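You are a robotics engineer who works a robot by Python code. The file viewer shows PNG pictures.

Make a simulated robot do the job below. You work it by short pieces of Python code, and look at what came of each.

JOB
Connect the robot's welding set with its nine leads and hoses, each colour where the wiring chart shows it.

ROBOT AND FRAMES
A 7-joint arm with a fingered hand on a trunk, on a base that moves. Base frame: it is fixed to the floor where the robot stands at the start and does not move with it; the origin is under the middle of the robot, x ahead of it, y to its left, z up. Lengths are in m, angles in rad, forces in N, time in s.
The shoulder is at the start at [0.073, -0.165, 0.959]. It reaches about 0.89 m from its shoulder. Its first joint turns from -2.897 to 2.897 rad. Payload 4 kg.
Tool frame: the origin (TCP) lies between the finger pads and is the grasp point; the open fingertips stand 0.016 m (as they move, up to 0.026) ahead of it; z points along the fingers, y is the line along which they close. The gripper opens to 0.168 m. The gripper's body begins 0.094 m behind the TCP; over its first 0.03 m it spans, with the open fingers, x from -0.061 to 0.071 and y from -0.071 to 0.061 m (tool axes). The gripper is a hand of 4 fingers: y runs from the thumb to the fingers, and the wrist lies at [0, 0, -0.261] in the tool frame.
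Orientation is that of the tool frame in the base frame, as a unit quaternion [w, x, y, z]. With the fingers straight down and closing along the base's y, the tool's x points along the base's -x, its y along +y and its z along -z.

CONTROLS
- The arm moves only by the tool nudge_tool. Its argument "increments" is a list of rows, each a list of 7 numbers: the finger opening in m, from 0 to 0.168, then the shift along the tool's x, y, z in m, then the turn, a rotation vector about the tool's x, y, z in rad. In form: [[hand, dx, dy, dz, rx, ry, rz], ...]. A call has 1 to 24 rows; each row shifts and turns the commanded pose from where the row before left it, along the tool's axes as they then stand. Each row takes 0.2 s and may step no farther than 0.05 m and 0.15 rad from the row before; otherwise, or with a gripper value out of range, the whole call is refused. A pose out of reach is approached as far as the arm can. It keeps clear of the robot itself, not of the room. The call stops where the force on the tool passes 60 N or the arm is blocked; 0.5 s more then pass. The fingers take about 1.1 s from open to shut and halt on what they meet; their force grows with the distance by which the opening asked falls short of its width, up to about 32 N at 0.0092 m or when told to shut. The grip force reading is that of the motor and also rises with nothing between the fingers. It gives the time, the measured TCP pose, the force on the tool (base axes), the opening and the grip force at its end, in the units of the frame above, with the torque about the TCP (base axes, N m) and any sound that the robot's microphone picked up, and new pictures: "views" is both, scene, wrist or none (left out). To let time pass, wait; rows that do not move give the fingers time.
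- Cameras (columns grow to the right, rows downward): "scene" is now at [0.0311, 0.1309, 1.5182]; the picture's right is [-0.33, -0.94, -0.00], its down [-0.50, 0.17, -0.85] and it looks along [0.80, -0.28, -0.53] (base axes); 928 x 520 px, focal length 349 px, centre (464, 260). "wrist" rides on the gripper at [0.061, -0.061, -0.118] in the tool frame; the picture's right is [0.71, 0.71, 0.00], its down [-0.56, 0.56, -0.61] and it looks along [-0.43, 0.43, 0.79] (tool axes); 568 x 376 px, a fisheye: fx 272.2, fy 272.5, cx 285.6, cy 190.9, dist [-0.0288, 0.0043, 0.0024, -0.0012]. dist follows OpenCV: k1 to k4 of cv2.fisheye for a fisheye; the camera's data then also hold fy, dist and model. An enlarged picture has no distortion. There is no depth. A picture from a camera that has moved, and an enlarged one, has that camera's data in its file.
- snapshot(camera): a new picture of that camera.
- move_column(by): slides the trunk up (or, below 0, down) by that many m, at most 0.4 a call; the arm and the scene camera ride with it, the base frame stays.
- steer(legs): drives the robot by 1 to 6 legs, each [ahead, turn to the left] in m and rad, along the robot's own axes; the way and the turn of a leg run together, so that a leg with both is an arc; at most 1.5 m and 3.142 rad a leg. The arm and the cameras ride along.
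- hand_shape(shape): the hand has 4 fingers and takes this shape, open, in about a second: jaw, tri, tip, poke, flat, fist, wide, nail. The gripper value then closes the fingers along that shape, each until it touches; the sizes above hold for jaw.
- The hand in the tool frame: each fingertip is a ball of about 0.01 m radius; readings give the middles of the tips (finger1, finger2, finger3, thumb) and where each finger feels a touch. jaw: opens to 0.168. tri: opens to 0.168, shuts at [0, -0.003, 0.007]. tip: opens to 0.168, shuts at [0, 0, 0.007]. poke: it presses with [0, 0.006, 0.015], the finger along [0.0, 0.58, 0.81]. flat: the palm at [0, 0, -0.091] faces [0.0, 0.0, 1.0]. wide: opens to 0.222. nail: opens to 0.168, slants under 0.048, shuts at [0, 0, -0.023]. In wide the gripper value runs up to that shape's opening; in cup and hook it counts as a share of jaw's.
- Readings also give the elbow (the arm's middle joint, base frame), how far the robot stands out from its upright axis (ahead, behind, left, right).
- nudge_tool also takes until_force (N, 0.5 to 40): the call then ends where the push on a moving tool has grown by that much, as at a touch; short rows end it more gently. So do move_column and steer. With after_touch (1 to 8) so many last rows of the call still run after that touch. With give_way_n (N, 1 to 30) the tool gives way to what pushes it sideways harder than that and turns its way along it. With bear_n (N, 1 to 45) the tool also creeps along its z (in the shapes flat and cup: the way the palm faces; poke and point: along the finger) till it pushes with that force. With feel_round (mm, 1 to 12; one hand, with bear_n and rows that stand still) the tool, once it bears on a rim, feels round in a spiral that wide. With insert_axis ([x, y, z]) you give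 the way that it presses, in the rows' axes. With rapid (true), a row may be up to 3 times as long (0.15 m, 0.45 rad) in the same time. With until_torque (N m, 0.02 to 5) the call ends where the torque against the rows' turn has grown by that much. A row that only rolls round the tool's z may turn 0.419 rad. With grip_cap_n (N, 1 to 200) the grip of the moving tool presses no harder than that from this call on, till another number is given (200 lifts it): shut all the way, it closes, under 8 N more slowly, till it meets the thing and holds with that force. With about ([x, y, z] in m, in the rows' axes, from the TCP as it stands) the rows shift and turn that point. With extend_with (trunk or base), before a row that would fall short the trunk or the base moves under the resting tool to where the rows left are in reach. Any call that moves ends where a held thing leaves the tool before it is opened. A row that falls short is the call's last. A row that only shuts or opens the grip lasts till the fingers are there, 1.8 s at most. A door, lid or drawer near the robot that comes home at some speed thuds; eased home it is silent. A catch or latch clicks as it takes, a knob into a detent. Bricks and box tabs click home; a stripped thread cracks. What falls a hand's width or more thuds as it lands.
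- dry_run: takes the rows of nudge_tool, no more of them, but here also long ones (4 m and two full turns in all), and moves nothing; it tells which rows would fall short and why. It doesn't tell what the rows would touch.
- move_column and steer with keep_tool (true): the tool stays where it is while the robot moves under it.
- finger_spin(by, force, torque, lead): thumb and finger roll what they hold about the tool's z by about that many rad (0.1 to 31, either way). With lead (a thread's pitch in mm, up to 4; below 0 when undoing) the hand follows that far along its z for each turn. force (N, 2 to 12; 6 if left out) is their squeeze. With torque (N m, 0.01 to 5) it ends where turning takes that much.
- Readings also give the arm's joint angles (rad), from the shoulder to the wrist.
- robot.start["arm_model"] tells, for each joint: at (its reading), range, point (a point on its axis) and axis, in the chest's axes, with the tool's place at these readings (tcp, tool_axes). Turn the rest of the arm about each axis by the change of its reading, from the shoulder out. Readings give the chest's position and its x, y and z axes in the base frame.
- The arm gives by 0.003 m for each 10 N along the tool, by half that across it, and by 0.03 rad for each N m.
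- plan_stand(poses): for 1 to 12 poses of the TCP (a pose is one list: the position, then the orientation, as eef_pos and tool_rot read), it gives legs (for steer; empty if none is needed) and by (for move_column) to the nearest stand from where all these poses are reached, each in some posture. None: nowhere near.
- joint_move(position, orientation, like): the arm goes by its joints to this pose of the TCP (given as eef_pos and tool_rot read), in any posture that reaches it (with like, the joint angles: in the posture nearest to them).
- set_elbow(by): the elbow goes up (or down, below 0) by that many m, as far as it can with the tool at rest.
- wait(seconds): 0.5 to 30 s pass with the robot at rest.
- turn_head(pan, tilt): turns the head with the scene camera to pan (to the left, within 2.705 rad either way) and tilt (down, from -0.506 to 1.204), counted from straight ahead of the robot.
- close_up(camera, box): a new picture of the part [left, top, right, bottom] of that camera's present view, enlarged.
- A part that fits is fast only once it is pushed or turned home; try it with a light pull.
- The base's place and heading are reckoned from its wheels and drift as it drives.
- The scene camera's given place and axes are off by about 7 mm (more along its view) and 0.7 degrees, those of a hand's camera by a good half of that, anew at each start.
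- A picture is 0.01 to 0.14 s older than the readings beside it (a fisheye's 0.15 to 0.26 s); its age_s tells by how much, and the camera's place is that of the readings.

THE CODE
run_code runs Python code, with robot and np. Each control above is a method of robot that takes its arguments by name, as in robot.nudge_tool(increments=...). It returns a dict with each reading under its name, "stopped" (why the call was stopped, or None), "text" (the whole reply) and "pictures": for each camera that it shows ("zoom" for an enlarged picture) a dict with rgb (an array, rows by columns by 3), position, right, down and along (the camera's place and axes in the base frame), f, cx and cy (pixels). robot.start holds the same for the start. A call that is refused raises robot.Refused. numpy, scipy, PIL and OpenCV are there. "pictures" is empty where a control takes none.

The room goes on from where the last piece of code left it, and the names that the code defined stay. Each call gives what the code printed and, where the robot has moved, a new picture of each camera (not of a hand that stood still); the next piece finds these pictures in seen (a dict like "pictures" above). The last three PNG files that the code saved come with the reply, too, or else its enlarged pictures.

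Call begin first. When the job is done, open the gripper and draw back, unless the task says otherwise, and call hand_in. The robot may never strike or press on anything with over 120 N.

Request:
begin()

```text
The code runs in /workdir/runs/start0.
t: 0.0
eef_pos: [0.2747, -0.311, 1.129]
tool_rot: [0.0, 0.0, 1.0, 0.001]
ft_force: [-0.1, 0.1, 0.4]
moment: [0.03, 0.0, 0.0]
opening: 0.1676
gripper_force: 0.0
shape: jaw
fingertips: [[0.0931, 0.0005, 0.0073], [0.0003, 0.0926, 0.0064], [-0.0926, 0.0002, 0.0061], [0.0, -0.0934, 0.0065]]
joint angles: [1.491, -0.864, -0.236, 1.625, 0.0, 1.751, -2.199]
elbow: [0.0517, -0.1516, 1.3016]
trunk travel left (down, up): [-0.523, 0.067]
robot x, y, heading: [0.0009, 0.0, -0.008]
stands out: [0.38, 0.255, 0.267, 0.417]
chest position: [0.0007, -0.0002, 1.0399]
chest axes: [[1.0, 0.0, 0.0], [0.0, 1.0, 0.0001], [0.0, -0.0001, 1.0]]
head pan, tilt: [-0.337, 0.557]
at 0 s; pictures: scene, wrist
```

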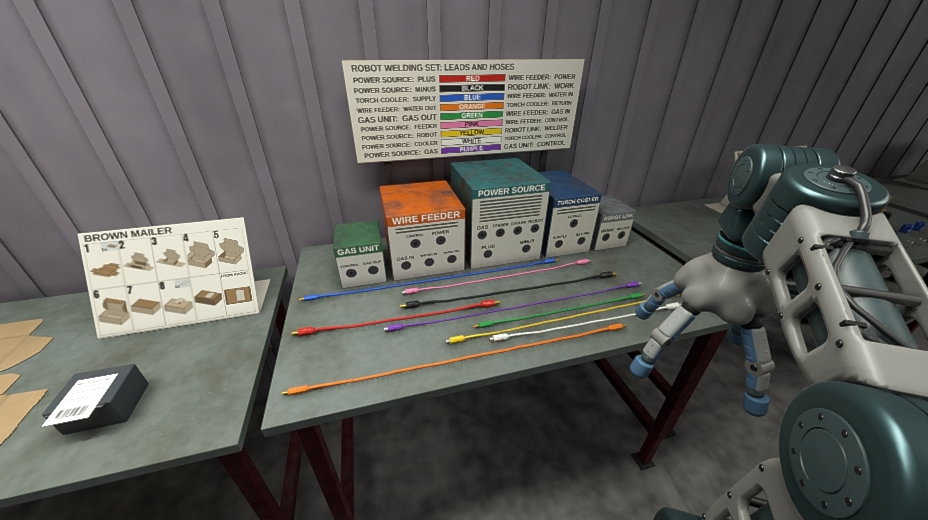

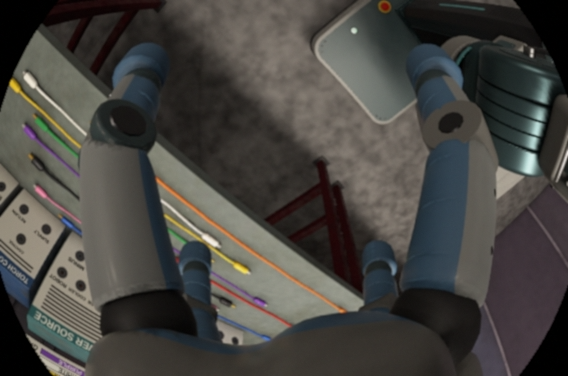

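```python
import numpy as np, cv2, json
from PIL import Image
print({k:(v if k not in('pictures','text') else None) for k,v in robot.start.items()})
r=robot.close_up(camera='scene',box=[335,50,595,170])
Image.fromarray(r['pictures']['zoom']['rgb']).save('a.png')
print({k:v for k,v in r['pictures']['zoom'].items() if k!='rgb'}, r['pictures']['zoom']['rgb'].shape)
r=robot.close_up(camera='scene',box=[325,170,485,295])
Image.fromarray(r['pictures']['zoom']['rgb']).save('b.png')
r=robot.close_up(camera='scene',box=[465,165,645,285])
Image.fromarray(r['pictures']['zoom']['rgb']).save('c.png')
```

```text
{'stopped': None, 'text': None, 't': 0.0, 'eef_pos': [0.2747, -0.311, 1.129], 'tool_rot': [0.0, 0.0, 1.0, 0.001], 'ft_force': [-0.1, 0.1, 0.4], 'moment': [0.03, 0.0, 0.0], 'opening': 0.1676, 'gripper_force': 0.0, 'shape': 'jaw', 'fingertips': [[0.0931, 0.0005, 0.0073], [0.0003, 0.0926, 0.0064], [-0.0926, 0.0002, 0.0061], [0.0, -0.0934, 0.0065]], 'joint angles': [1.491, -0.864, -0.236, 1.625, 0.0, 1.751, -2.199], 'elbow': [0.0517, -0.1516, 1.3016], 'trunk travel left (down, up)': [-0.523, 0.067], 'robot x, y, heading': [0.0009, 0.0, -0.008], 'stands out': [0.38, 0.255, 0.267, 0.417], 'chest position': [0.0007, -0.0002, 1.0399], 'chest axes': [[1.0, 0.0, 0.0], [0.0, 1.0, 0.0001], [0.0, -0.0001, 1.0]], 'head pan, tilt': [-0.337, 0.557], 'pictures': None, 'arm_model': {'at': [1.49121, -0.86324, -0.2351, 1.62543, -0.00035, 1.75109, -2.19859], 'range': [[-2.86234, 2.86234], [-2.35619, 2.35619], [-1.46608, 2.05949], [0.03491, 2.56563], [-1.46608, 1.46608], [-2.00713, 2.00713], [-3.00197, 3.00197]], 'point': [[0.06, 0.0, -0.1597], [0.0732, -0.1654, -0.0797], [0.0732, -0.1654, 0.0001], [0.0521, -0.1501, 0.2635], [0.2153, -0.2685, 0.3368], [0.2749, -0.3118, 0.3503], [0.2749, -0.3118,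 0.2803]], 'axis': [[0.0, -0.0001, -1.0], [0.0, -0.0001, -1.0], [0.5875, 0.8092, -0.0001], [0.5875, 0.8092, -0.0001], [0.1452, -0.1055, -0.9838], [0.5873, 0.8094, -0.0001], [0.0, -0.0001, -1.0]], 'slides': [False, False, False, False, False, False, False], 'tcp': [0.2749, -0.3118, 0.0895], 'tool_axes': [[-1.0, -0.0001, 0.0], [-0.0001, 1.0, -0.0001], [0.0, -0.0001, -1.0]]}}
{'position': array([0.0311, 0.1309, 1.5182]), 'right': array([-3.311e-01, -9.436e-01, -1.000e-04]), 'down': array([-0.4979,  0.1747, -0.8494]), 'along': array([ 0.8015, -0.2812, -0.5277]), 'f': 1244.6, 'cx': 460.4, 'cy': 795.4, 'age_s': 0.03} (520, 928, 3)
at 0 s; pictures: a.png, b.png, c.png
```

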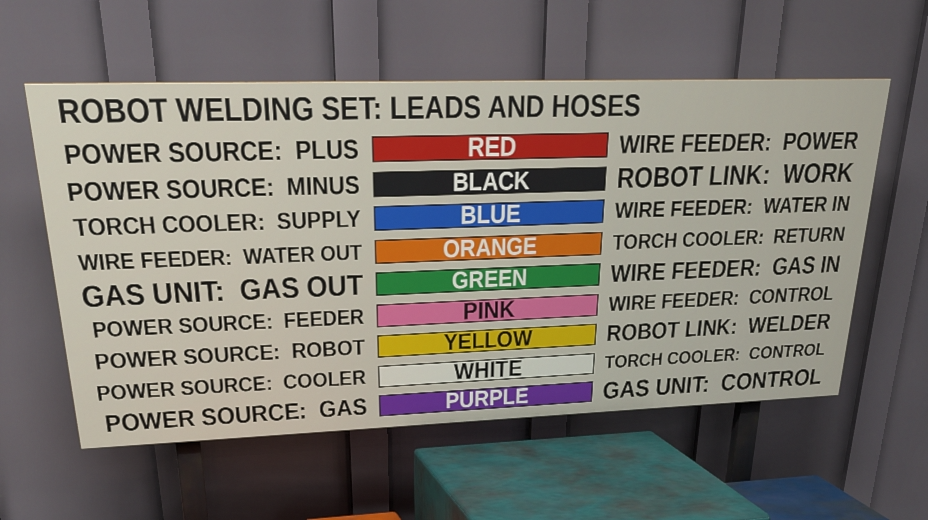

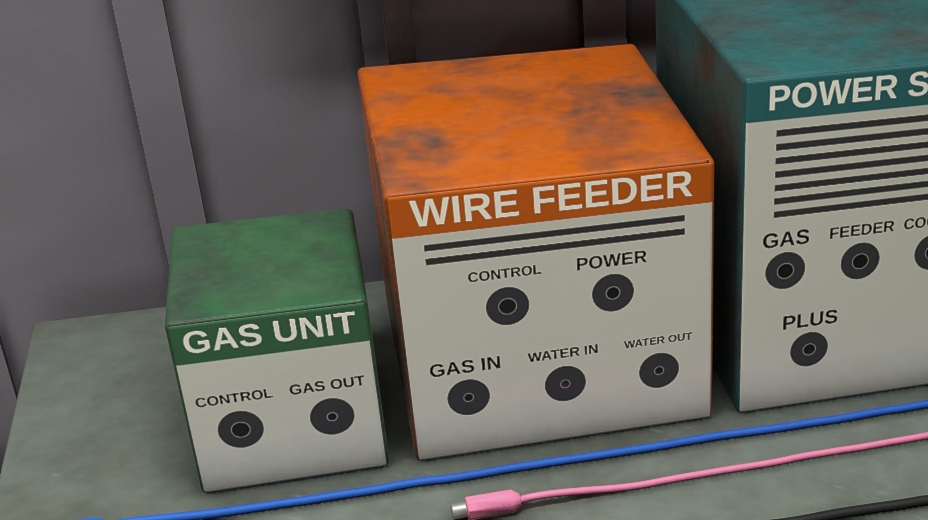

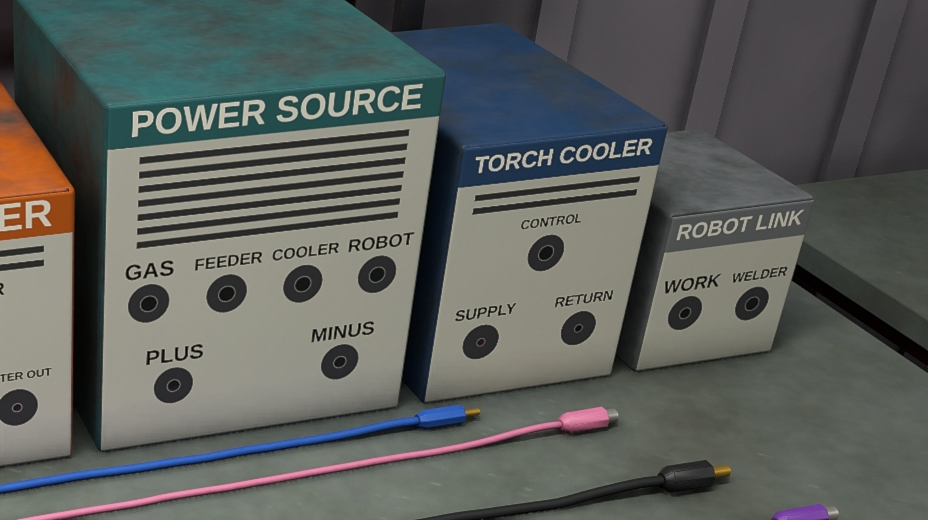

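```python
r=robot.close_up(camera='scene',box=[260,275,520,420])
Image.fromarray(r['pictures']['zoom']['rgb']).save('a.png')
r=robot.close_up(camera='scene',box=[500,235,740,370])
Image.fromarray(r['pictures']['zoom']['rgb']).save('b.png')
r=robot.close_up(camera='scene',box=[375,280,515,360])
Image.fromarray(r['pictures']['zoom']['rgb']).save('c.png')
print({k:v for k,v in robot.start['pictures']['scene'].items() if k!='rgb'})
print({k:v for k,v in robot.start['pictures']['wrist'].items() if k!='rgb'})
```

```text
{'position': array([0.0311, 0.1309, 1.5182]), 'right': array([-3.311e-01, -9.436e-01, -1.000e-04]), 'down': array([-0.4979,  0.1747, -0.8494]), 'along': array([ 0.8015, -0.2812, -0.5277]), 'f': 348.7, 'cx': 464.0, 'cy': 260.0, 'age_s': 0.03}
{'position': array([ 0.2139, -0.3724,  1.247 ]), 'right': array([-0.7048,  0.7094, -0.0009]), 'down': array([0.5597, 0.557 , 0.6136]), 'along': array([ 0.4358,  0.432 , -0.7896]), 'f': 272.2, 'cx': 285.6, 'cy': 190.9, 'fy': 272.5, 'dist': array([-0.0288,  0.0043,  0.0024, -0.0012]), 'model': 'fisheye', 'age_s': 0.229}
at 0 s; pictures: a.png, b.png, c.png
```

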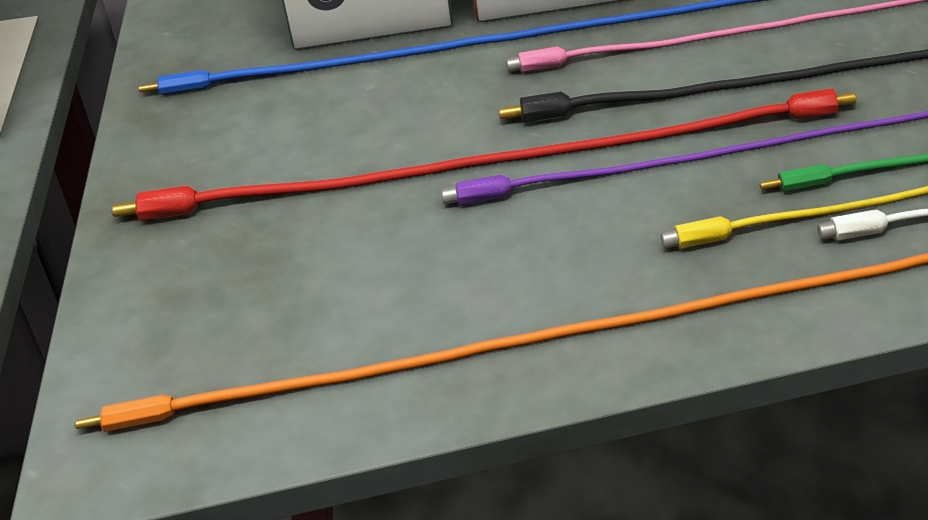

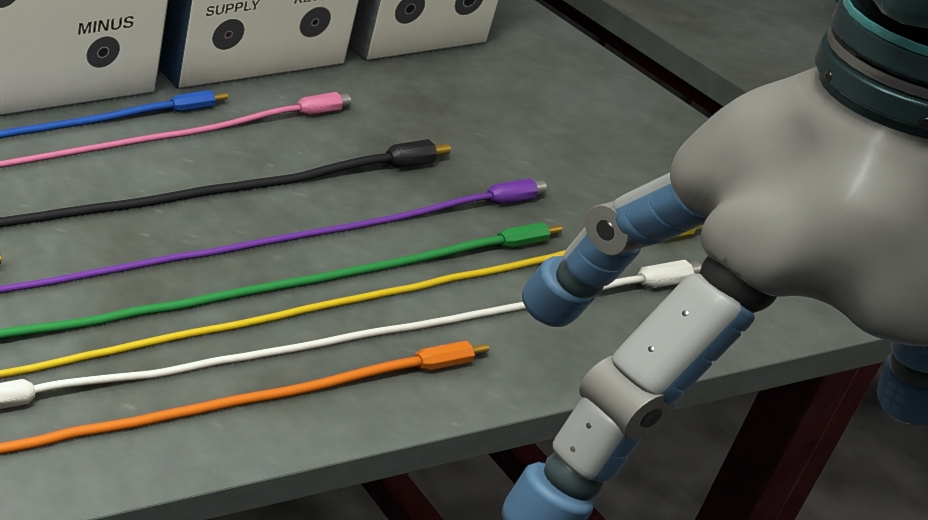

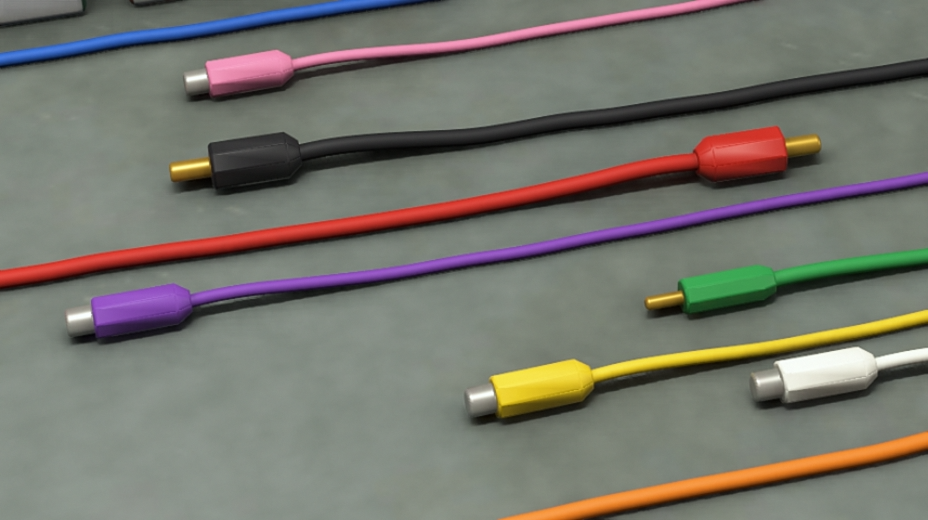

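```python
src = r'''
import numpy as np, cv2
from PIL import Image, ImageDraw
from scipy.spatial.transform import Rotation as Rot
from scipy.optimize import least_squares
np.set_printoptions(precision=4,suppress=True,linewidth=160)
def q2R(q): return Rot.from_quat([q[1],q[2],q[3],q[0]]).as_matrix()
def R2q(R):
    x,y,z,w=Rot.from_matrix(R).as_quat(); return [float(w),float(x),float(y),float(z)]
def camR(p):
    M=np.array([p['right'],p['down'],p['along']],float).T
    U,S,Vt=np.linalg.svd(M); return U@Vt
def ray(p,uv):
    u,v=uv
    if p.get('model')=='fisheye':
        K=np.array([[p['f'],0,p['cx']],[0,p['fy'],p['cy']],[0,0,1]])
        a=np.array([(u-p['cx'])/p['f'],(v-p['cy'])/p['fy']]); td=np.linalg.norm(a); t=td; k=p['dist']
        for _ in range(20): t=td/(1+k[0]*t**2+k[1]*t**4+k[2]*t**6+k[3]*t**8)
        d=np.r_[a/max(td,1e-9)*np.sin(t),np.cos(t)]
    else: d=np.array([(u-p['cx'])/p['f'],(v-p['cy'])/p.get('fy',p['f']),1])
    d=camR(p)@d; return np.array(p['position'],float),d/np.linalg.norm(d)
def proj(p,X):
    c=camR(p).T@(np.array(X,float)-p['position'])
    if p.get('model')=='fisheye':
        r=np.hypot(c[0],c[1]); t=np.arctan2(r,c[2]); k=p['dist']; td=t*(1+k[0]*t**2+k[1]*t**4+k[2]*t**6+k[3]*t**8)
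        return np.array([p['cx']+p['f']*td*c[0]/max(r,1e-9),p['cy']+p['fy']*td*c[1]/max(r,1e-9)])
    return np.array([p['cx']+p['f']*c[0]/c[2],p['cy']+p.get('fy',p['f'])*c[1]/c[2]])
def onplane(p,uv,P0,n):
    o,d=ray(p,uv); n=np.array(n,float); return o+d*((np.array(P0)-o)@n)/(d@n)
def onz(p,uv,z): return onplane(p,uv,[0,0,z],[0,0,1])
def tri(rays):
    A=np.zeros((3,3));b=np.zeros(3)
    for o,d in rays:
        M=np.eye(3)-np.outer(d,d);A+=M;b+=M@o
    X=np.linalg.solve(A,b)
    return X,[float(np.linalg.norm((np.eye(3)-np.outer(d,d))@(X-o))) for o,d in rays]
def save(p,name):
    Image.fromarray(p['rgb'] if isinstance(p,dict) else p).save(name)
def show(r,keys=('eef_pos','tool_rot','ft_force','moment','opening','gripper_force','stopped')):
    print({k:r.get(k) for k in keys})
'''
open('h1.py','w').write(src); exec(src)
def zoom(cam,box): return robot.close_up(camera=cam,box=[int(round(b)) for b in box])['pictures']['zoom']
P0=robot.start['pictures']['scene']
Z0a=zoom('scene',[325,170,485,295]); Z0b=zoom('scene',[465,165,645,285])
for z in (0.7,0.75,0.8):
    print(z,[onz(P0,uv,z) for uv in [(263,429),(720,325),(302,250),(342,287),(626,246)]])
r=robot.move_column(by=-0.3); print(r['text'])
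r=robot.turn_head(pan=-0.337,tilt=0.35); P1=r['pictures']['scene']
```

```text
0.7 [array([0.6853, 0.4335, 0.7   ]), array([ 0.5864, -0.9918,  0.7   ]), array([1.6074, 0.3783, 0.7   ]), array([1.2427, 0.217 , 0.7   ]), array([ 1.1379, -1.0735,  0.7   ])]
0.75 [array([0.6453, 0.415 , 0.75  ]), array([ 0.5525, -0.9232,  0.75  ]), array([1.511 , 0.3631, 0.75  ]), array([1.1687, 0.2118, 0.75  ]), array([ 1.0702, -0.9999,  0.75  ])]
0.8 [array([0.6053, 0.3965, 0.8   ]), array([ 0.5186, -0.8545,  0.8   ]), array([1.4147, 0.348 , 0.8   ]), array([1.0946, 0.2065, 0.8   ]), array([ 1.0026, -0.9263,  0.8   ])]
t: 4.1
eef_pos: [0.275, -0.3123, 0.8289]
tool_rot: [0.0, 0.0, 1.0, 0.001]
ft_force: [0.1, 0.6, -0.1]
moment: [0.02, -0.01, -0.04]
opening: 0.1676
gripper_force: 0.1
shape: jaw
fingertips: [[0.0931, 0.0005, 0.0073], [0.0003, 0.0926, 0.0064], [-0.0926, 0.0002, 0.0061], [0.0, -0.0934, 0.0065]]
joint angles: [1.494, -0.866, -0.234, 1.628, 0.0, 1.747, -2.199]
elbow: [0.0514, -0.1477, 1.0022]
trunk travel left (down, up): [-0.223, 0.367]
robot x, y, heading: [0.0009, 0.0, -0.008]
stands out: [0.38, 0.255, 0.267, 0.417]
chest position: [-0.0001, -0.0005, 0.74]
chest axes: [[1.0, 0.0, 0.0], [0.0, 1.0, 0.0001], [0.0, -0.0001, 1.0]]
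head pan, tilt: [-0.337, 0.557]
at 5 s; pictures: scene, wrist, 008_zoom.png, 009_zoom.png
```

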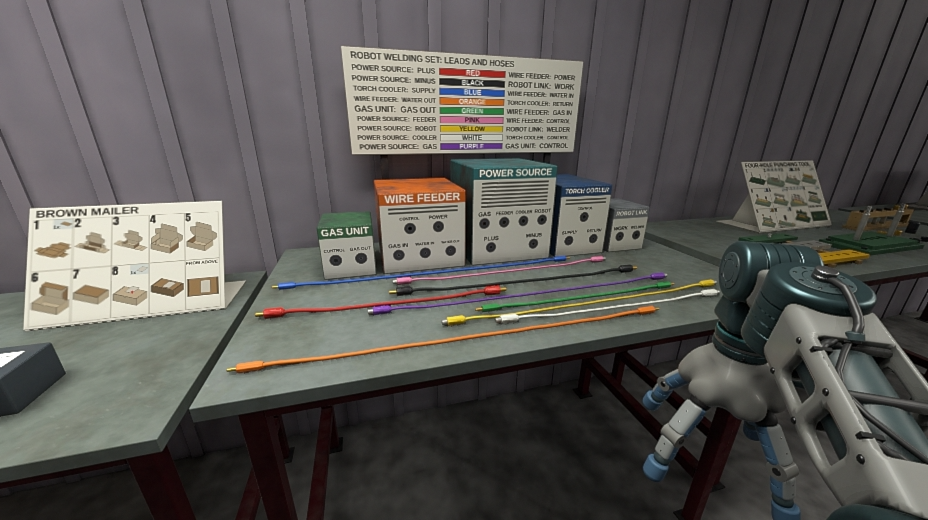

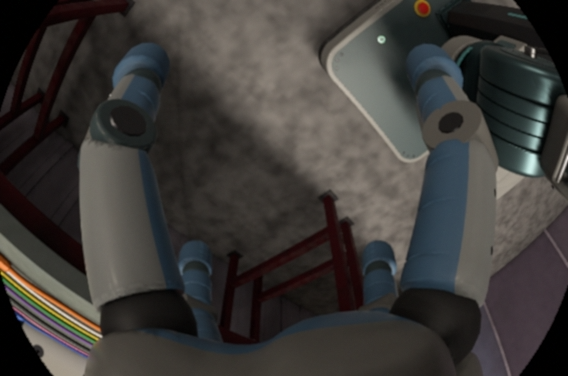

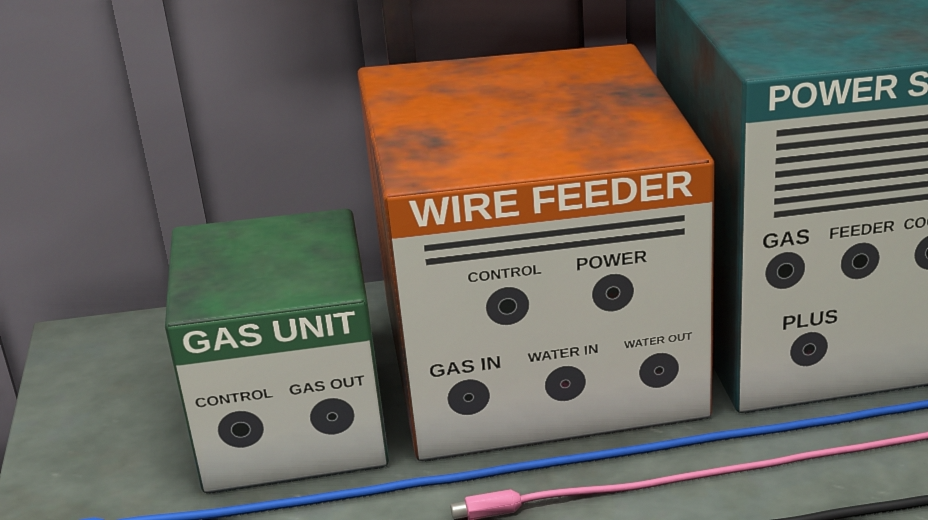

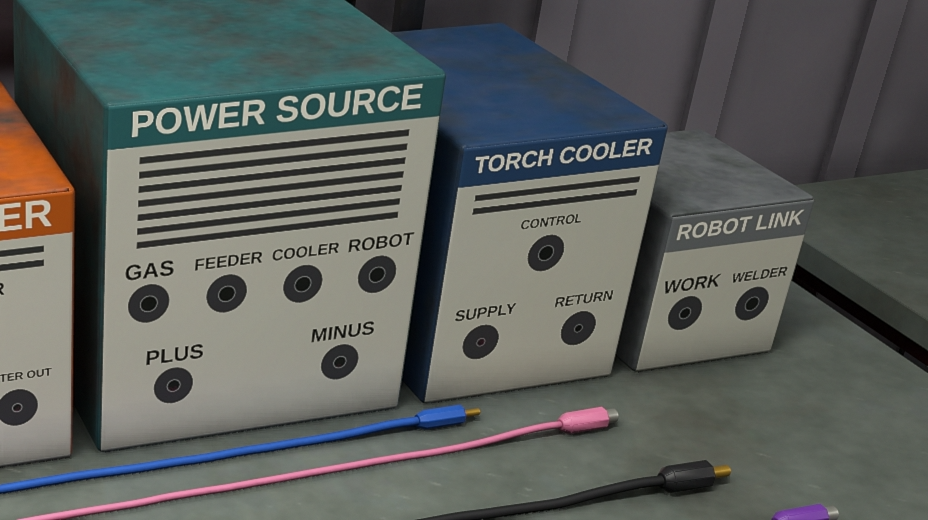

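```python
Z1a=zoom('scene',[310,175,480,285]); Z1b=zoom('scene',[465,165,655,275])
save(Z1a,'a.png'); save(Z1b,'b.png')
for a,b in [((263,429),(191,409)),((342,287),(324,278)),((626,246),(640,248)),((282,393),(228,370))]:
    print(tri([ray(P0,a),ray(P1,b)]))
```

```text
(array([0.569 , 0.3811, 0.8447]), [0.0012982366854611277, 0.0012982366854612194])
(array([1.0086, 0.2009, 0.8581]), [0.0005188214164919944, 0.0005188214164919338])
(array([ 0.9259, -0.8393,  0.8579]), [0.002367014016745782, 0.002367014016746013])
(array([0.6432, 0.3485, 0.8533]), [0.0006760338127419047, 0.0006760338127419876])
at 5 s; pictures: a.png, b.png
```

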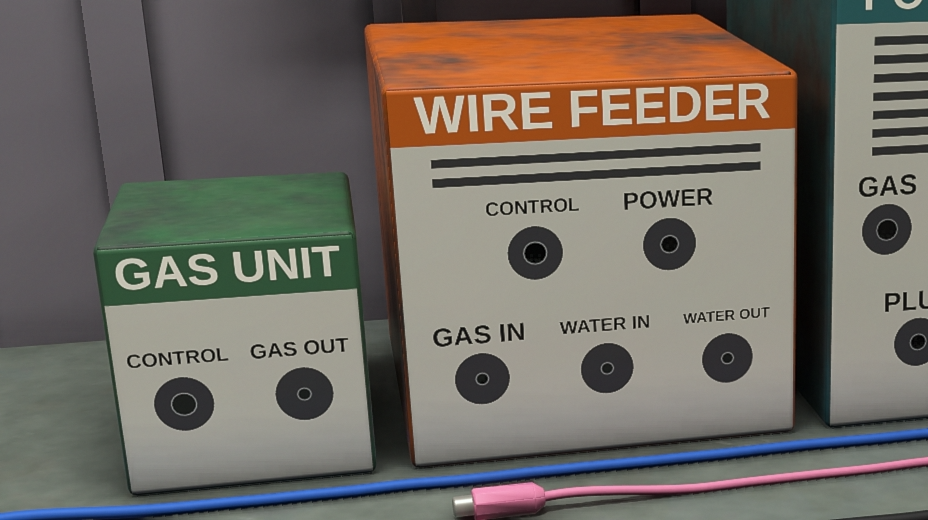

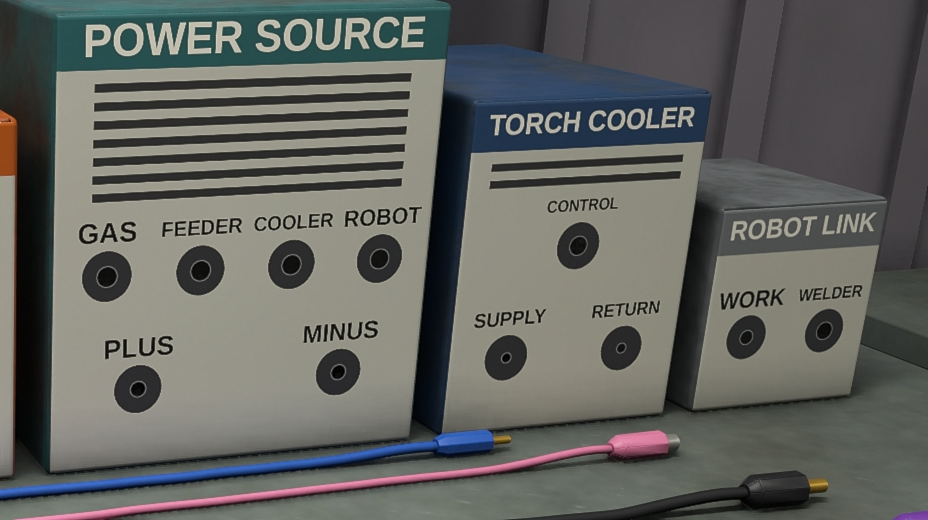

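```python
def disc(p,uv,rad=40):
    # centre of dark socket disc near uv
    g=cv2.cvtColor(p['rgb'],cv2.COLOR_RGB2GRAY).astype(np.float32)
    from scipy import ndimage as ndi
    u,v=int(uv[0]),int(uv[1]); x0,y0=max(u-rad,0),max(v-rad,0)
    s=g[y0:v+rad,x0:u+rad]
    lo,hi=np.percentile(s,15),np.percentile(s,85)
    S=cv2.resize(s,None,fx=4,fy=4,interpolation=cv2.INTER_CUBIC)
    m=ndi.binary_fill_holes(S<(lo+hi)/2); m=ndi.binary_opening(m,iterations=10)
    L,n=ndi.label(m); l=L[(v-y0)*4,(u-x0)*4]
    c=max(cv2.findContours((L==l).astype(np.uint8),cv2.RETR_EXTERNAL,cv2.CHAIN_APPROX_NONE)[0],key=len)
    (cx,cy),(a,b),ang=cv2.fitEllipse(c)
    return np.array([x0+(cx+.5)/4,y0+(cy+.5)/4]),a/4,b/4
obs={'GU_CONTROL':('a',(240,429),(184,403)),'GU_GASOUT':('a',(332,416),(304,393)),'WF_CONTROL':('a',(507,305),(535,252)),'WF_POWER':('a',(613,292),(669,243)),
'WF_GASIN':('a',(468,397),(482,378)),'WF_WATERIN':('a',(565,383),(607,367)),'WF_WATEROUT':('a',(659,370),(727,357)),
'PS_GAS':('b',(148,303),(106,276)),'PS_FEEDER':('b',(226,293),(200,270)),'PS_COOLER':('b',(302,283),(291,264)),'PS_ROBOT':('b',(376,274),(379,258)),
'PS_PLUS':('b',(173,385),(137,388)),'PS_MINUS':('b',(339,361),(338,371)),'TC_CONTROL':('b',(545,252),(578,245)),'TC_SUPPLY':('b',(481,342),(506,357)),'TC_RETURN':('b',(578,327),(621,347)),
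'RL_WORK':('b',(684,312),(745,337)),'RL_WELDER':('b',(751,303),(824,330))}
S0={}
for k,(w,a,b) in obs.items():
    A,B=(Z0a,Z1a) if w=='a' else (Z0b,Z1b)
    ca=disc(A,a);cb=disc(B,b)
    X,e=tri([ray(A,ca[0]),ray(B,cb[0])]); S0[k]=X
    d=(X-B['position'])@B['along']
    print(k,X,round(e[0],4),'dia',round(cb[2]*d/B['f'],4))
for nm,uv in dict(orL=((282,393),(312,387)),orR=((624,326),(608,328)),blueL=((299,299),(317,296)),blueR=((558,260),(545,261)),redL=((291,334),(315,329)),redR=((500,302),(482,304))).items():
    print(nm,onz(P0,uv[0],0.865),onz(P0,uv[1],0.865))
```

```text
GU_CONTROL [0.9995 0.1641 0.9088] 0.0002 dia 0.0347
GU_GASOUT [0.995  0.097  0.9086] 0.0001 dia 0.0339
WF_CONTROL [ 0.9835 -0.0422  0.9849] 0.0002 dia 0.0326
WF_POWER [ 0.9777 -0.1232  0.9848] 0.0003 dia 0.0324
WF_GASIN [ 0.9876 -0.0066  0.9084] 0.0001 dia 0.033
WF_WATERIN [ 0.9823 -0.0826  0.9082] 0.0002 dia 0.0326
WF_WATEROUT [ 0.9768 -0.1586  0.9081] 0.0004 dia 0.0324
PS_GAS [ 0.9679 -0.2616  0.9847] 0.0005 dia 0.0327
PS_FEEDER [ 0.9635 -0.3242  0.9846] 0.0006 dia 0.0328
PS_COOLER [ 0.959  -0.3868  0.9844] 0.0006 dia 0.0329
PS_ROBOT [ 0.9544 -0.4492  0.9844] 0.0007 dia 0.033
PS_PLUS [ 0.9679 -0.2849  0.9079] 0.0006 dia 0.0324
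PS_MINUS [ 0.9575 -0.4261  0.9079] 0.0007 dia 0.0326
TC_CONTROL [ 0.9439 -0.5971  0.9839] 0.0007 dia 0.0334
TC_SUPPLY [ 0.9485 -0.5519  0.9078] 0.0008 dia 0.0331
TC_RETURN [ 0.942  -0.6425  0.9076] 0.0008 dia 0.0331
RL_WORK [ 0.9345 -0.7447  0.9077] 0.0008 dia 0.0336
RL_WELDER [ 0.9299 -0.811   0.9075] 0.0008 dia 0.0338
orL [0.6327 0.3441 0.865 ] [0.6277 0.2821 0.865 ]
orR [ 0.558  -0.5153  0.865 ] [ 0.5659 -0.469   0.865 ]
blueL [0.9778 0.3248 0.865 ] [0.9755 0.2738 0.865 ]
blueR [ 0.9128 -0.532   0.865 ] [ 0.9222 -0.485   0.865 ]
redL [0.8247 0.3376 0.865 ] [0.8239 0.2779 0.865 ]
redR [ 0.7645 -0.2398  0.865 ] [ 0.7735 -0.1858  0.865 ]
at 5 s; pictures: none, as the robot has not moved
```

```python
r=robot.move_column(by=0.3)
robot.turn_head(pan=-1.0,tilt=0.6)
def still(op,n=1,**k): return robot.nudge_tool(increments=[[op,0,0,0,0,0,0]]*n,**k)
ims=[]
for sh in ('tip','tri','nail'):
    r=robot.hand_shape(shape=sh); print(sh,r['opening'],r['fingertips'])
    for op in (0.1,0.06,0.04,0.02,0.0):
        r=still(op,2); print('  ',op,r['opening'],r['fingertips'],r['gripper_force'])
        if op==0.02:
            a=robot.snapshot(camera='scene')['pictures']['scene']; b=robot.snapshot(camera='wrist')['pictures']['wrist']
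            save(np.hstack([a['rgb'][:,200:750],cv2.resize(b['rgb'],(785,520))]),sh+'.png')
```

```text
tip 0.1676 [[0.1206, -0.0006, -0.01], [0.0003, 0.0926, 0.0064], [-0.1214, 0.0, -0.0101], [0.0, -0.0934, 0.0065]]
   0.1 0.0985 [[0.1244, 0.0002, -0.0124], [0.0009, 0.0588, 0.0069], [-0.1235, -0.0009, -0.0129], [0.0003, -0.059, 0.0067]] 0.0
   0.06 0.0594 [[0.1244, 0.0002, -0.0124], [0.0004, 0.0393, 0.0067], [-0.1235, -0.0009, -0.0129], [0.0001, -0.0393, 0.0066]] 0.0
   0.04 0.0408 [[0.1244, 0.0002, -0.0124], [-0.0011, 0.0278, 0.0058], [-0.1247, -0.0012, -0.0121], [-0.0006, -0.0293, 0.0065]] 0.1
   0.02 0.0216 [[0.1244, 0.0002, -0.0124], [-0.0006, 0.0182, 0.005], [-0.1239, -0.0001, -0.012], [0.0003, -0.019, 0.0055]] 0.1
   0.0 0.0 [[0.1179, 0.0005, -0.0073], [-0.0001, 0.0063, 0.0059], [-0.1176, -0.0003, -0.007], [-0.0003, -0.0044, 0.0051]] 31.9
tri 0.1675 [[0.0942, -0.0002, 0.0052], [-0.0003, 0.0873, 0.009], [-0.094, 0.0004, 0.0072], [0.0003, -0.0881, 0.0089]]
   0.1 0.0987 [[0.0589, 0.0001, 0.0054], [0.0, 0.0592, 0.0064], [-0.0589, 0.0004, 0.007], [0.0001, -0.0585, 0.0061]] 0.1
   0.06 0.06 [[0.0385, 0.0004, 0.006], [0.0005, 0.0389, 0.0071], [-0.039, -0.0001, 0.0064], [0.0001, -0.0405, 0.0068]] 0.0
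   0.04 0.0378 [[0.0249, -0.0002, 0.0045], [-0.0006, 0.0246, 0.0051], [-0.0247, 0.0001, 0.0051], [-0.0005, -0.0267, 0.0059]] 0.1
   0.02 0.0199 [[0.0196, 0.0, 0.0063], [0.0, 0.0188, 0.0056], [-0.0186, -0.0006, 0.0071], [0.0002, -0.0191, 0.0066]] 0.0
   0.0 0.0 [[0.0098, 0.0, 0.0071], [-0.0003, 0.0085, 0.0069], [-0.0096, -0.0004, 0.0086], [0.0004, -0.0083, 0.0082]] 31.9
nail 0.1676 [[0.1183, -0.0005, -0.0075], [0.0002, 0.085, 0.0095], [-0.119, -0.0006, -0.0088], [0.0005, -0.0886, 0.0079]]
   0.1 0.0999 [[0.1236, -0.0008, -0.013], [-0.0009, 0.0589, 0.0065], [-0.1241, -0.0002, -0.0126], [-0.0003, -0.0591, 0.0066]] 0.1
   0.06 0.0617 [[0.1203, 0.0004, -0.0088], [0.0006, 0.0338, -0.0055], [-0.1214, -0.0001, -0.0087], [0.0001, -0.0358, -0.0081]] 0.0
   0.04 0.0387 [[0.1241, -0.0001, -0.0126], [0.0002, 0.0287, -0.0231], [-0.1237, 0.0002, -0.0128], [0.0004, -0.0292, -0.0235]] 0.0
   0.02 0.0205 [[0.123, -0.0006, -0.0102], [-0.0003, 0.0184, -0.0255], [-0.1226, -0.0007, -0.011], [-0.0001, -0.0193, -0.0234]] 0.0
   0.0 0.0 [[0.117, 0.0, -0.0066], [-0.0002, 0.0059, -0.0254], [-0.1162, -0.0002, -0.0059], [0.0001, -0.0062, -0.0248]] 31.8
at 37 s; pictures: scene, wrist, tip.png, tri.png, nail.png
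```

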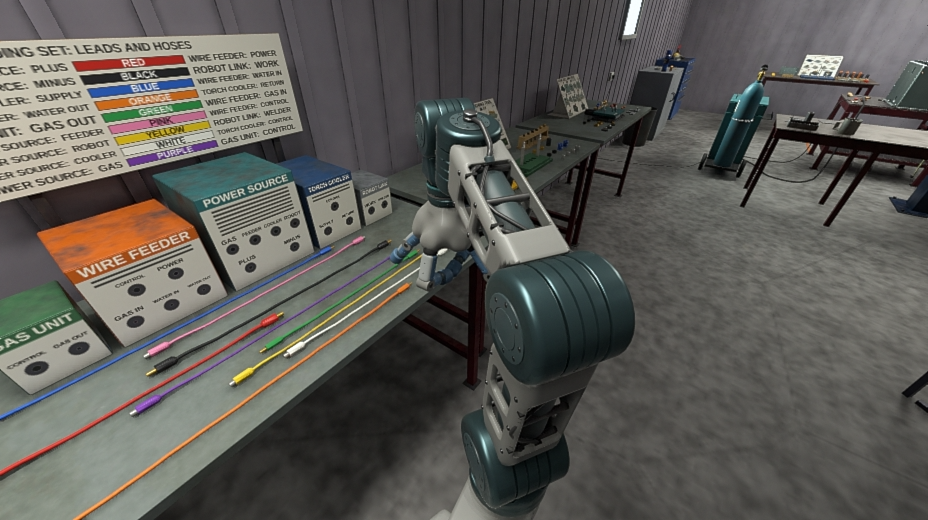

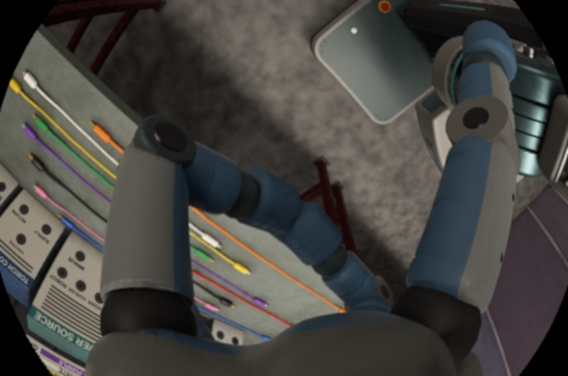

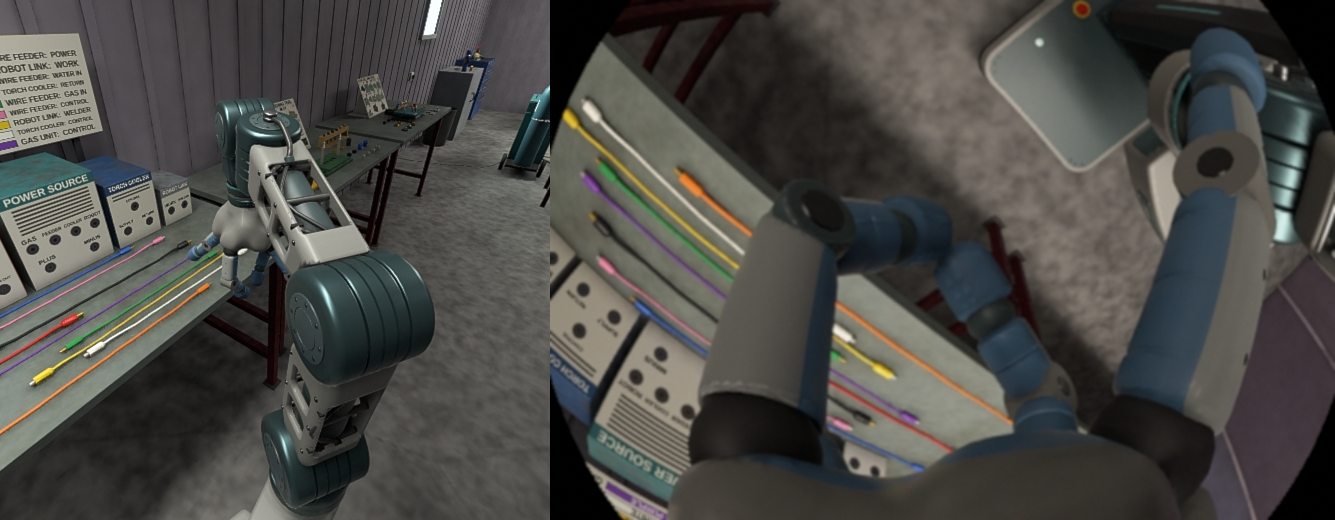

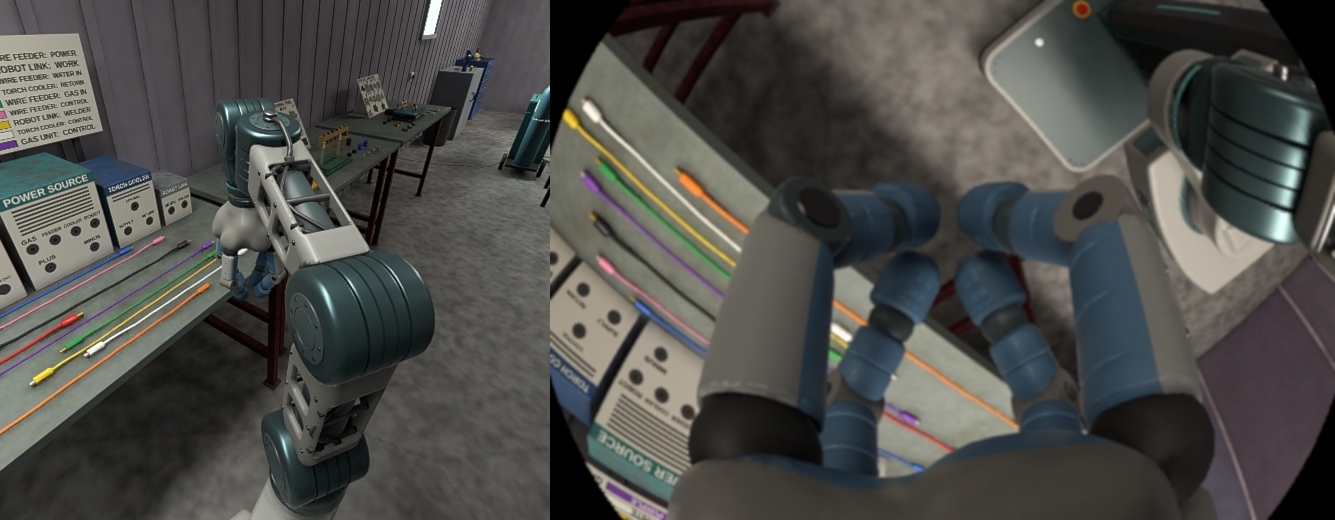

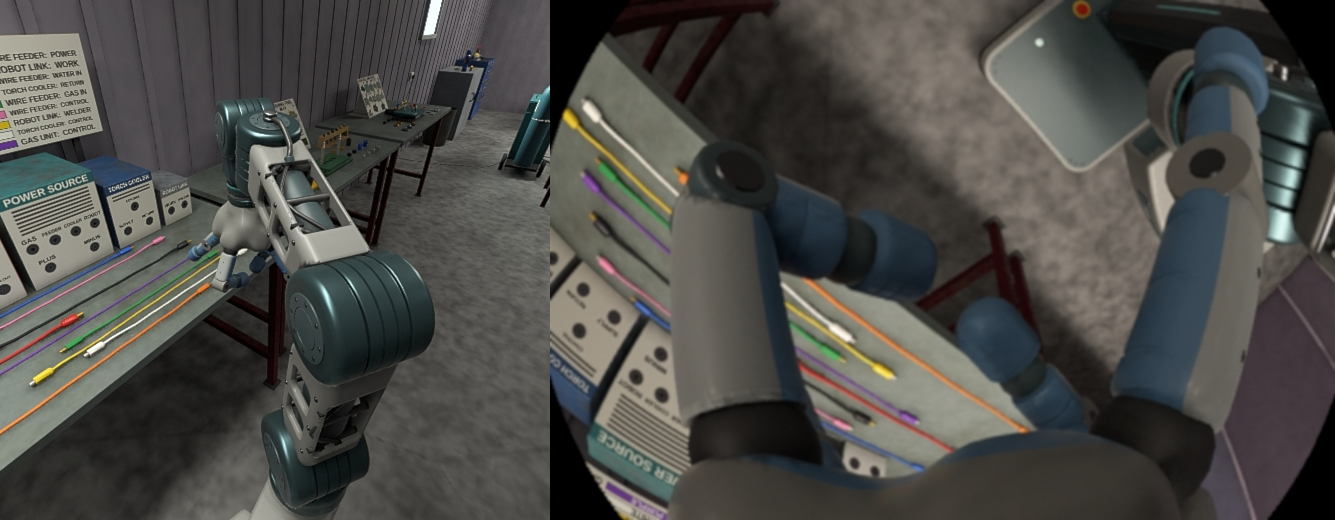

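```python
src = r'''
AM=robot.start['arm_model']
ST={'op':0.0}
def upd(r):
    if 'eef_pos' in r:
        ST['r']=r; ST['p']=np.array(r['eef_pos']); ST['R']=q2R(r['tool_rot'])
    return r
def nudge(rows,**k):
    rows=[[float(x) for x in w] for w in rows]
    r=robot.nudge_tool(increments=rows,**k); ST['op']=rows[-1][0]; return upd(r)
def still(op=None,n=1,**k):
    op=ST['op'] if op is None else op
    return nudge([[op,0,0,0,0,0,0]]*n,**k)
def mkrows(p0,R0,p1,R1,op,step=0.04,astep=0.12,nmin=1):
    dp=np.array(p1)-p0; rv=Rot.from_matrix(R0.T@R1).as_rotvec()
    n=max(nmin,int(np.ceil(np.linalg.norm(dp)/step)),int(np.ceil(np.linalg.norm(rv)/astep)))
    rows=[];R=R0.copy();dR=Rot.from_rotvec(rv/n).as_matrix()
    for i in range(n):
        rows.append([op,*(R.T@dp/n),*(rv/n)]); R=R@dR
    return rows
def goto(p=None,R=None,op=None,step=0.04,astep=0.12,fix=0,**k):
    p=ST['p'].copy() if p is None else np.array(p,float); R=ST['R'].copy() if R is None else R; op=ST['op'] if op is None else op
    for it in range(1+fix):
        rows=mkrows(ST['p'],ST['R'],p,R,op,step,astep)
        for i in range(0,len(rows),24):
            r=nudge(rows[i:i+24],**k)
            if r['stopped']: print('STOP',r['stopped']); return r
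        e=np.linalg.norm(ST['p']-p); ea=np.linalg.norm(Rot.from_matrix(ST['R'].T@R).as_rotvec())
        if e<0.0007 and ea<0.006: break
    if e>0.004 or ea>0.03: print('goto residual',round(e,4),round(ea,3),[l for l in r['text'].split('\n') if 'short' in l or 'reach' in l])
    return r
def fk(q,r=None):
    # returns joint points, tcp, R in chest axes
    T=np.eye(4);pts=[]
    for i in range(7):
        a=np.array(AM['axis'][i]);a=a/np.linalg.norm(a);p=np.array(AM['point'][i])
        pts.append(T[:3,:3]@p+T[:3,3])
        M=np.eye(4);M[:3,:3]=Rot.from_rotvec(a*(q[i]-AM['at'][i])).as_matrix();M[:3,3]=p-M[:3,:3]@p
        T=T@M
    return np.array(pts),T[:3,:3]@np.array(AM['tcp'])+T[:3,3],T[:3,:3]@np.array(AM['tool_axes']).T
def Rz(a): return Rot.from_rotvec([0,0,a]).as_matrix()
def Ry(a): return Rot.from_rotvec([0,a,0]).as_matrix()
def Rx(a): return Rot.from_rotvec([a,0,0]).as_matrix()
def zoom(cam,box): return robot.close_up(camera=cam,box=[int(round(b)) for b in box])['pictures']['zoom']
def snap(cam): return robot.snapshot(camera=cam)['pictures'][cam]
def zoomat(P,X,w=155,cam='scene'):
    H,W=P['rgb'].shape[:2]; h=w*H/W
    u,v=proj(P,X); u=min(max(u,w/2),W-w/2); v=min(max(v,h/2),H-h/2)
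    return zoom(cam,[u-w/2,v-h/2,u+w/2,v+h/2])
'''
open('h2.py','w').write(src); exec(src)
r=upd(robot.hand_shape(shape='jaw')); r=still(0.04,2); print(r['fingertips'])
Rd=np.diag([-1.,1,-1])
r=robot.dry_run(increments=mkrows(ST['p'],ST['R'],[0.42,-0.02,1.25],Rd,0.04)); print(r['text'])
r=goto([0.42,-0.05,1.2],Rd); print(r['text'])
r=robot.turn_head(pan=-0.4,tilt=0.5)
```

```text
[[0.0277, 0.0007, 0.0054], [0.0006, 0.0276, 0.0061], [-0.0289, 0.0003, 0.0062], [0.0003, -0.029, 0.0071]]
would fall short: row 6, 7, 8, 9 (row 6: joint 6 at its end (1 is at the shoulder); short by 0.028 m and 0.0 rad; no clear posture reaches the last pose from here; it does with the tool turned by [0.192, -0.192, 0.0] rad about the base axes; with extend_with the robot looks for a place from which the rows are in reach)
fingertips at the last pose, as now bent (base frame): [[0.392, -0.02, 1.244], [0.42, 0.008, 1.244], [0.449, -0.02, 1.244], [0.42, -0.049, 1.243]]
t: 43.1
eef_pos: [0.4182, -0.0502, 1.1991]
tool_rot: [0.0, 0.0, 1.0, -0.002]
ft_force: [-0.7, -0.1, 0.6]
moment: [0.05, 0.0, -0.02]
opening: 0.0394
gripper_force: 0.1
shape: jaw
fingertips: [[0.0287, 0.0002, 0.0062], [-0.0004, 0.0295, 0.0054], [-0.0289, 0.0003, 0.0062], [0.0003, -0.029, 0.0071]]
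joint angles: [0.705, -0.948, -0.148, 1.276, -0.007, 2.016, -1.321]
elbow: [0.1843, -0.1105, 1.3024]
joints allow a turn about the tool's z of: [4.189, -1.745]
trunk travel left (down, up): [-0.523, 0.067]
robot x, y, heading: [0.0009, 0.0, -0.008]
stands out: [0.496, 0.255, 0.267, 0.267]
chest position: [-0.0005, -0.0003, 1.0384]
chest axes: [[1.0, 0.0001, 0.0003], [-0.0001, 1.0, 0.0003], [-0.0003, -0.0003, 1.0]]
head pan, tilt: [-1.0, 0.602]
at 44 s; pictures: scene, wrist
```

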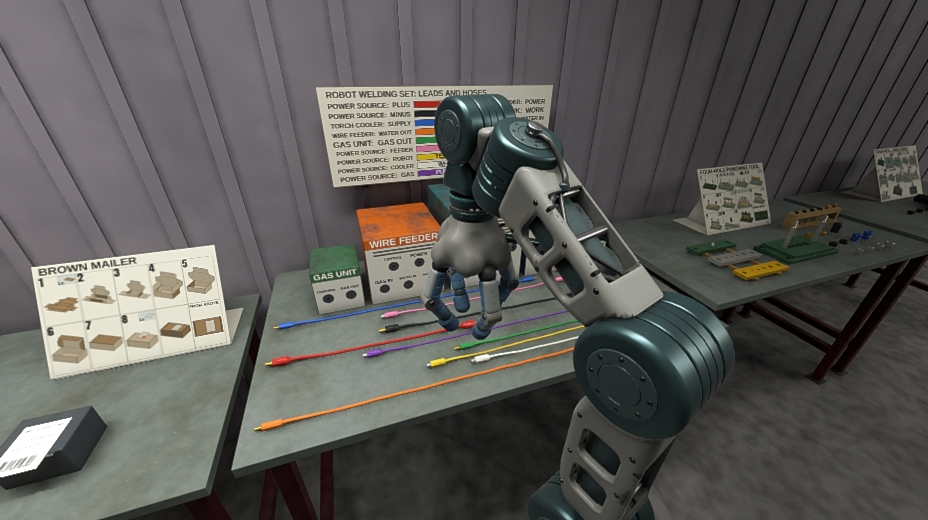

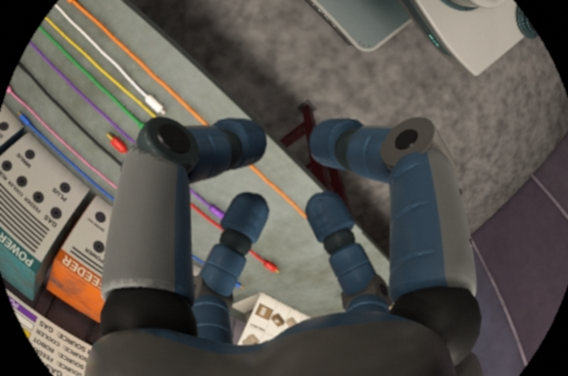

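```python
C=seen['scene']['position']; print(C)
p=np.array([0.46,0.10,1.22]); v=p-C; v/=np.linalg.norm(v)
z=np.array([0,1,-0.5]); z=z-v*(z@v); z/=np.linalg.norm(z)
x=-v; y=np.cross(z,x); R=np.array([x,y,z]).T
rows=mkrows(ST['p'],ST['R'],p,R,0.04); print(robot.dry_run(increments=rows)['text'])
r=goto(p,R); print(r['joint angles'])
r=robot.turn_head(pan=-0.15,tilt=0.55); P=r['pictures']['scene']
def prof(name):
    Z=zoomat(P,ST['p']-0.08*ST['R'][:,2],300)
    im=Image.fromarray(Z['rgb']);d=ImageDraw.Draw(im)
    for yy in np.arange(-0.1,0.101,0.02):
        d.line([tuple(proj(Z,ST['p']+ST['R']@[0,yy,zz])) for zz in (-0.16,0.02)],fill=(255,255,0) if abs(yy)<1e-6 else (0,255,0))
    for zz in np.arange(-0.16,0.021,0.02):
        d.line([tuple(proj(Z,ST['p']+ST['R']@[0,yy,zz])) for yy in (-0.1,0.1)],fill=(255,255,0) if abs(zz)<1e-6 else (0,255,0))
    im.save(name); return Z
Zp=prof('a.png'); save(Zp,'b.png')
```

```text
[0.0305 0.1248 1.523 ]
would fall short: row 1, 2, 3, 4, 5, 6, 7, 8, 9, 10, 11 (row 1: joint 6 at its end (1 is at the shoulder); short by 0.014 m and 0.105 rad; no clear posture reaches the last pose from here; it does with the base 0.2 m ahead and 0.0 to the left and the trunk moved by -0.15; it does with the tool turned by [0.105, -0.157, -0.489] rad about the base axes; with extend_with the robot looks for a place from which the rows are in reach)
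fingertips at the last pose, as now bent (base frame): [[0.437, 0.107, 1.236], [0.476, 0.116, 1.241], [0.484, 0.104, 1.203], [0.444, 0.096, 1.198]]
goto residual 0.1564 1.308 ['out of reach, approached as far as the arm can: row 1 (row 1: joint 6 at its end (1 is at the shoulder); short by 0.014 m and 0.105 rad)']
[0.707, -0.949, -0.15, 1.278, 0.0, 2.014, -1.326]
at 46 s; pictures: scene, wrist, a.png, b.png
```

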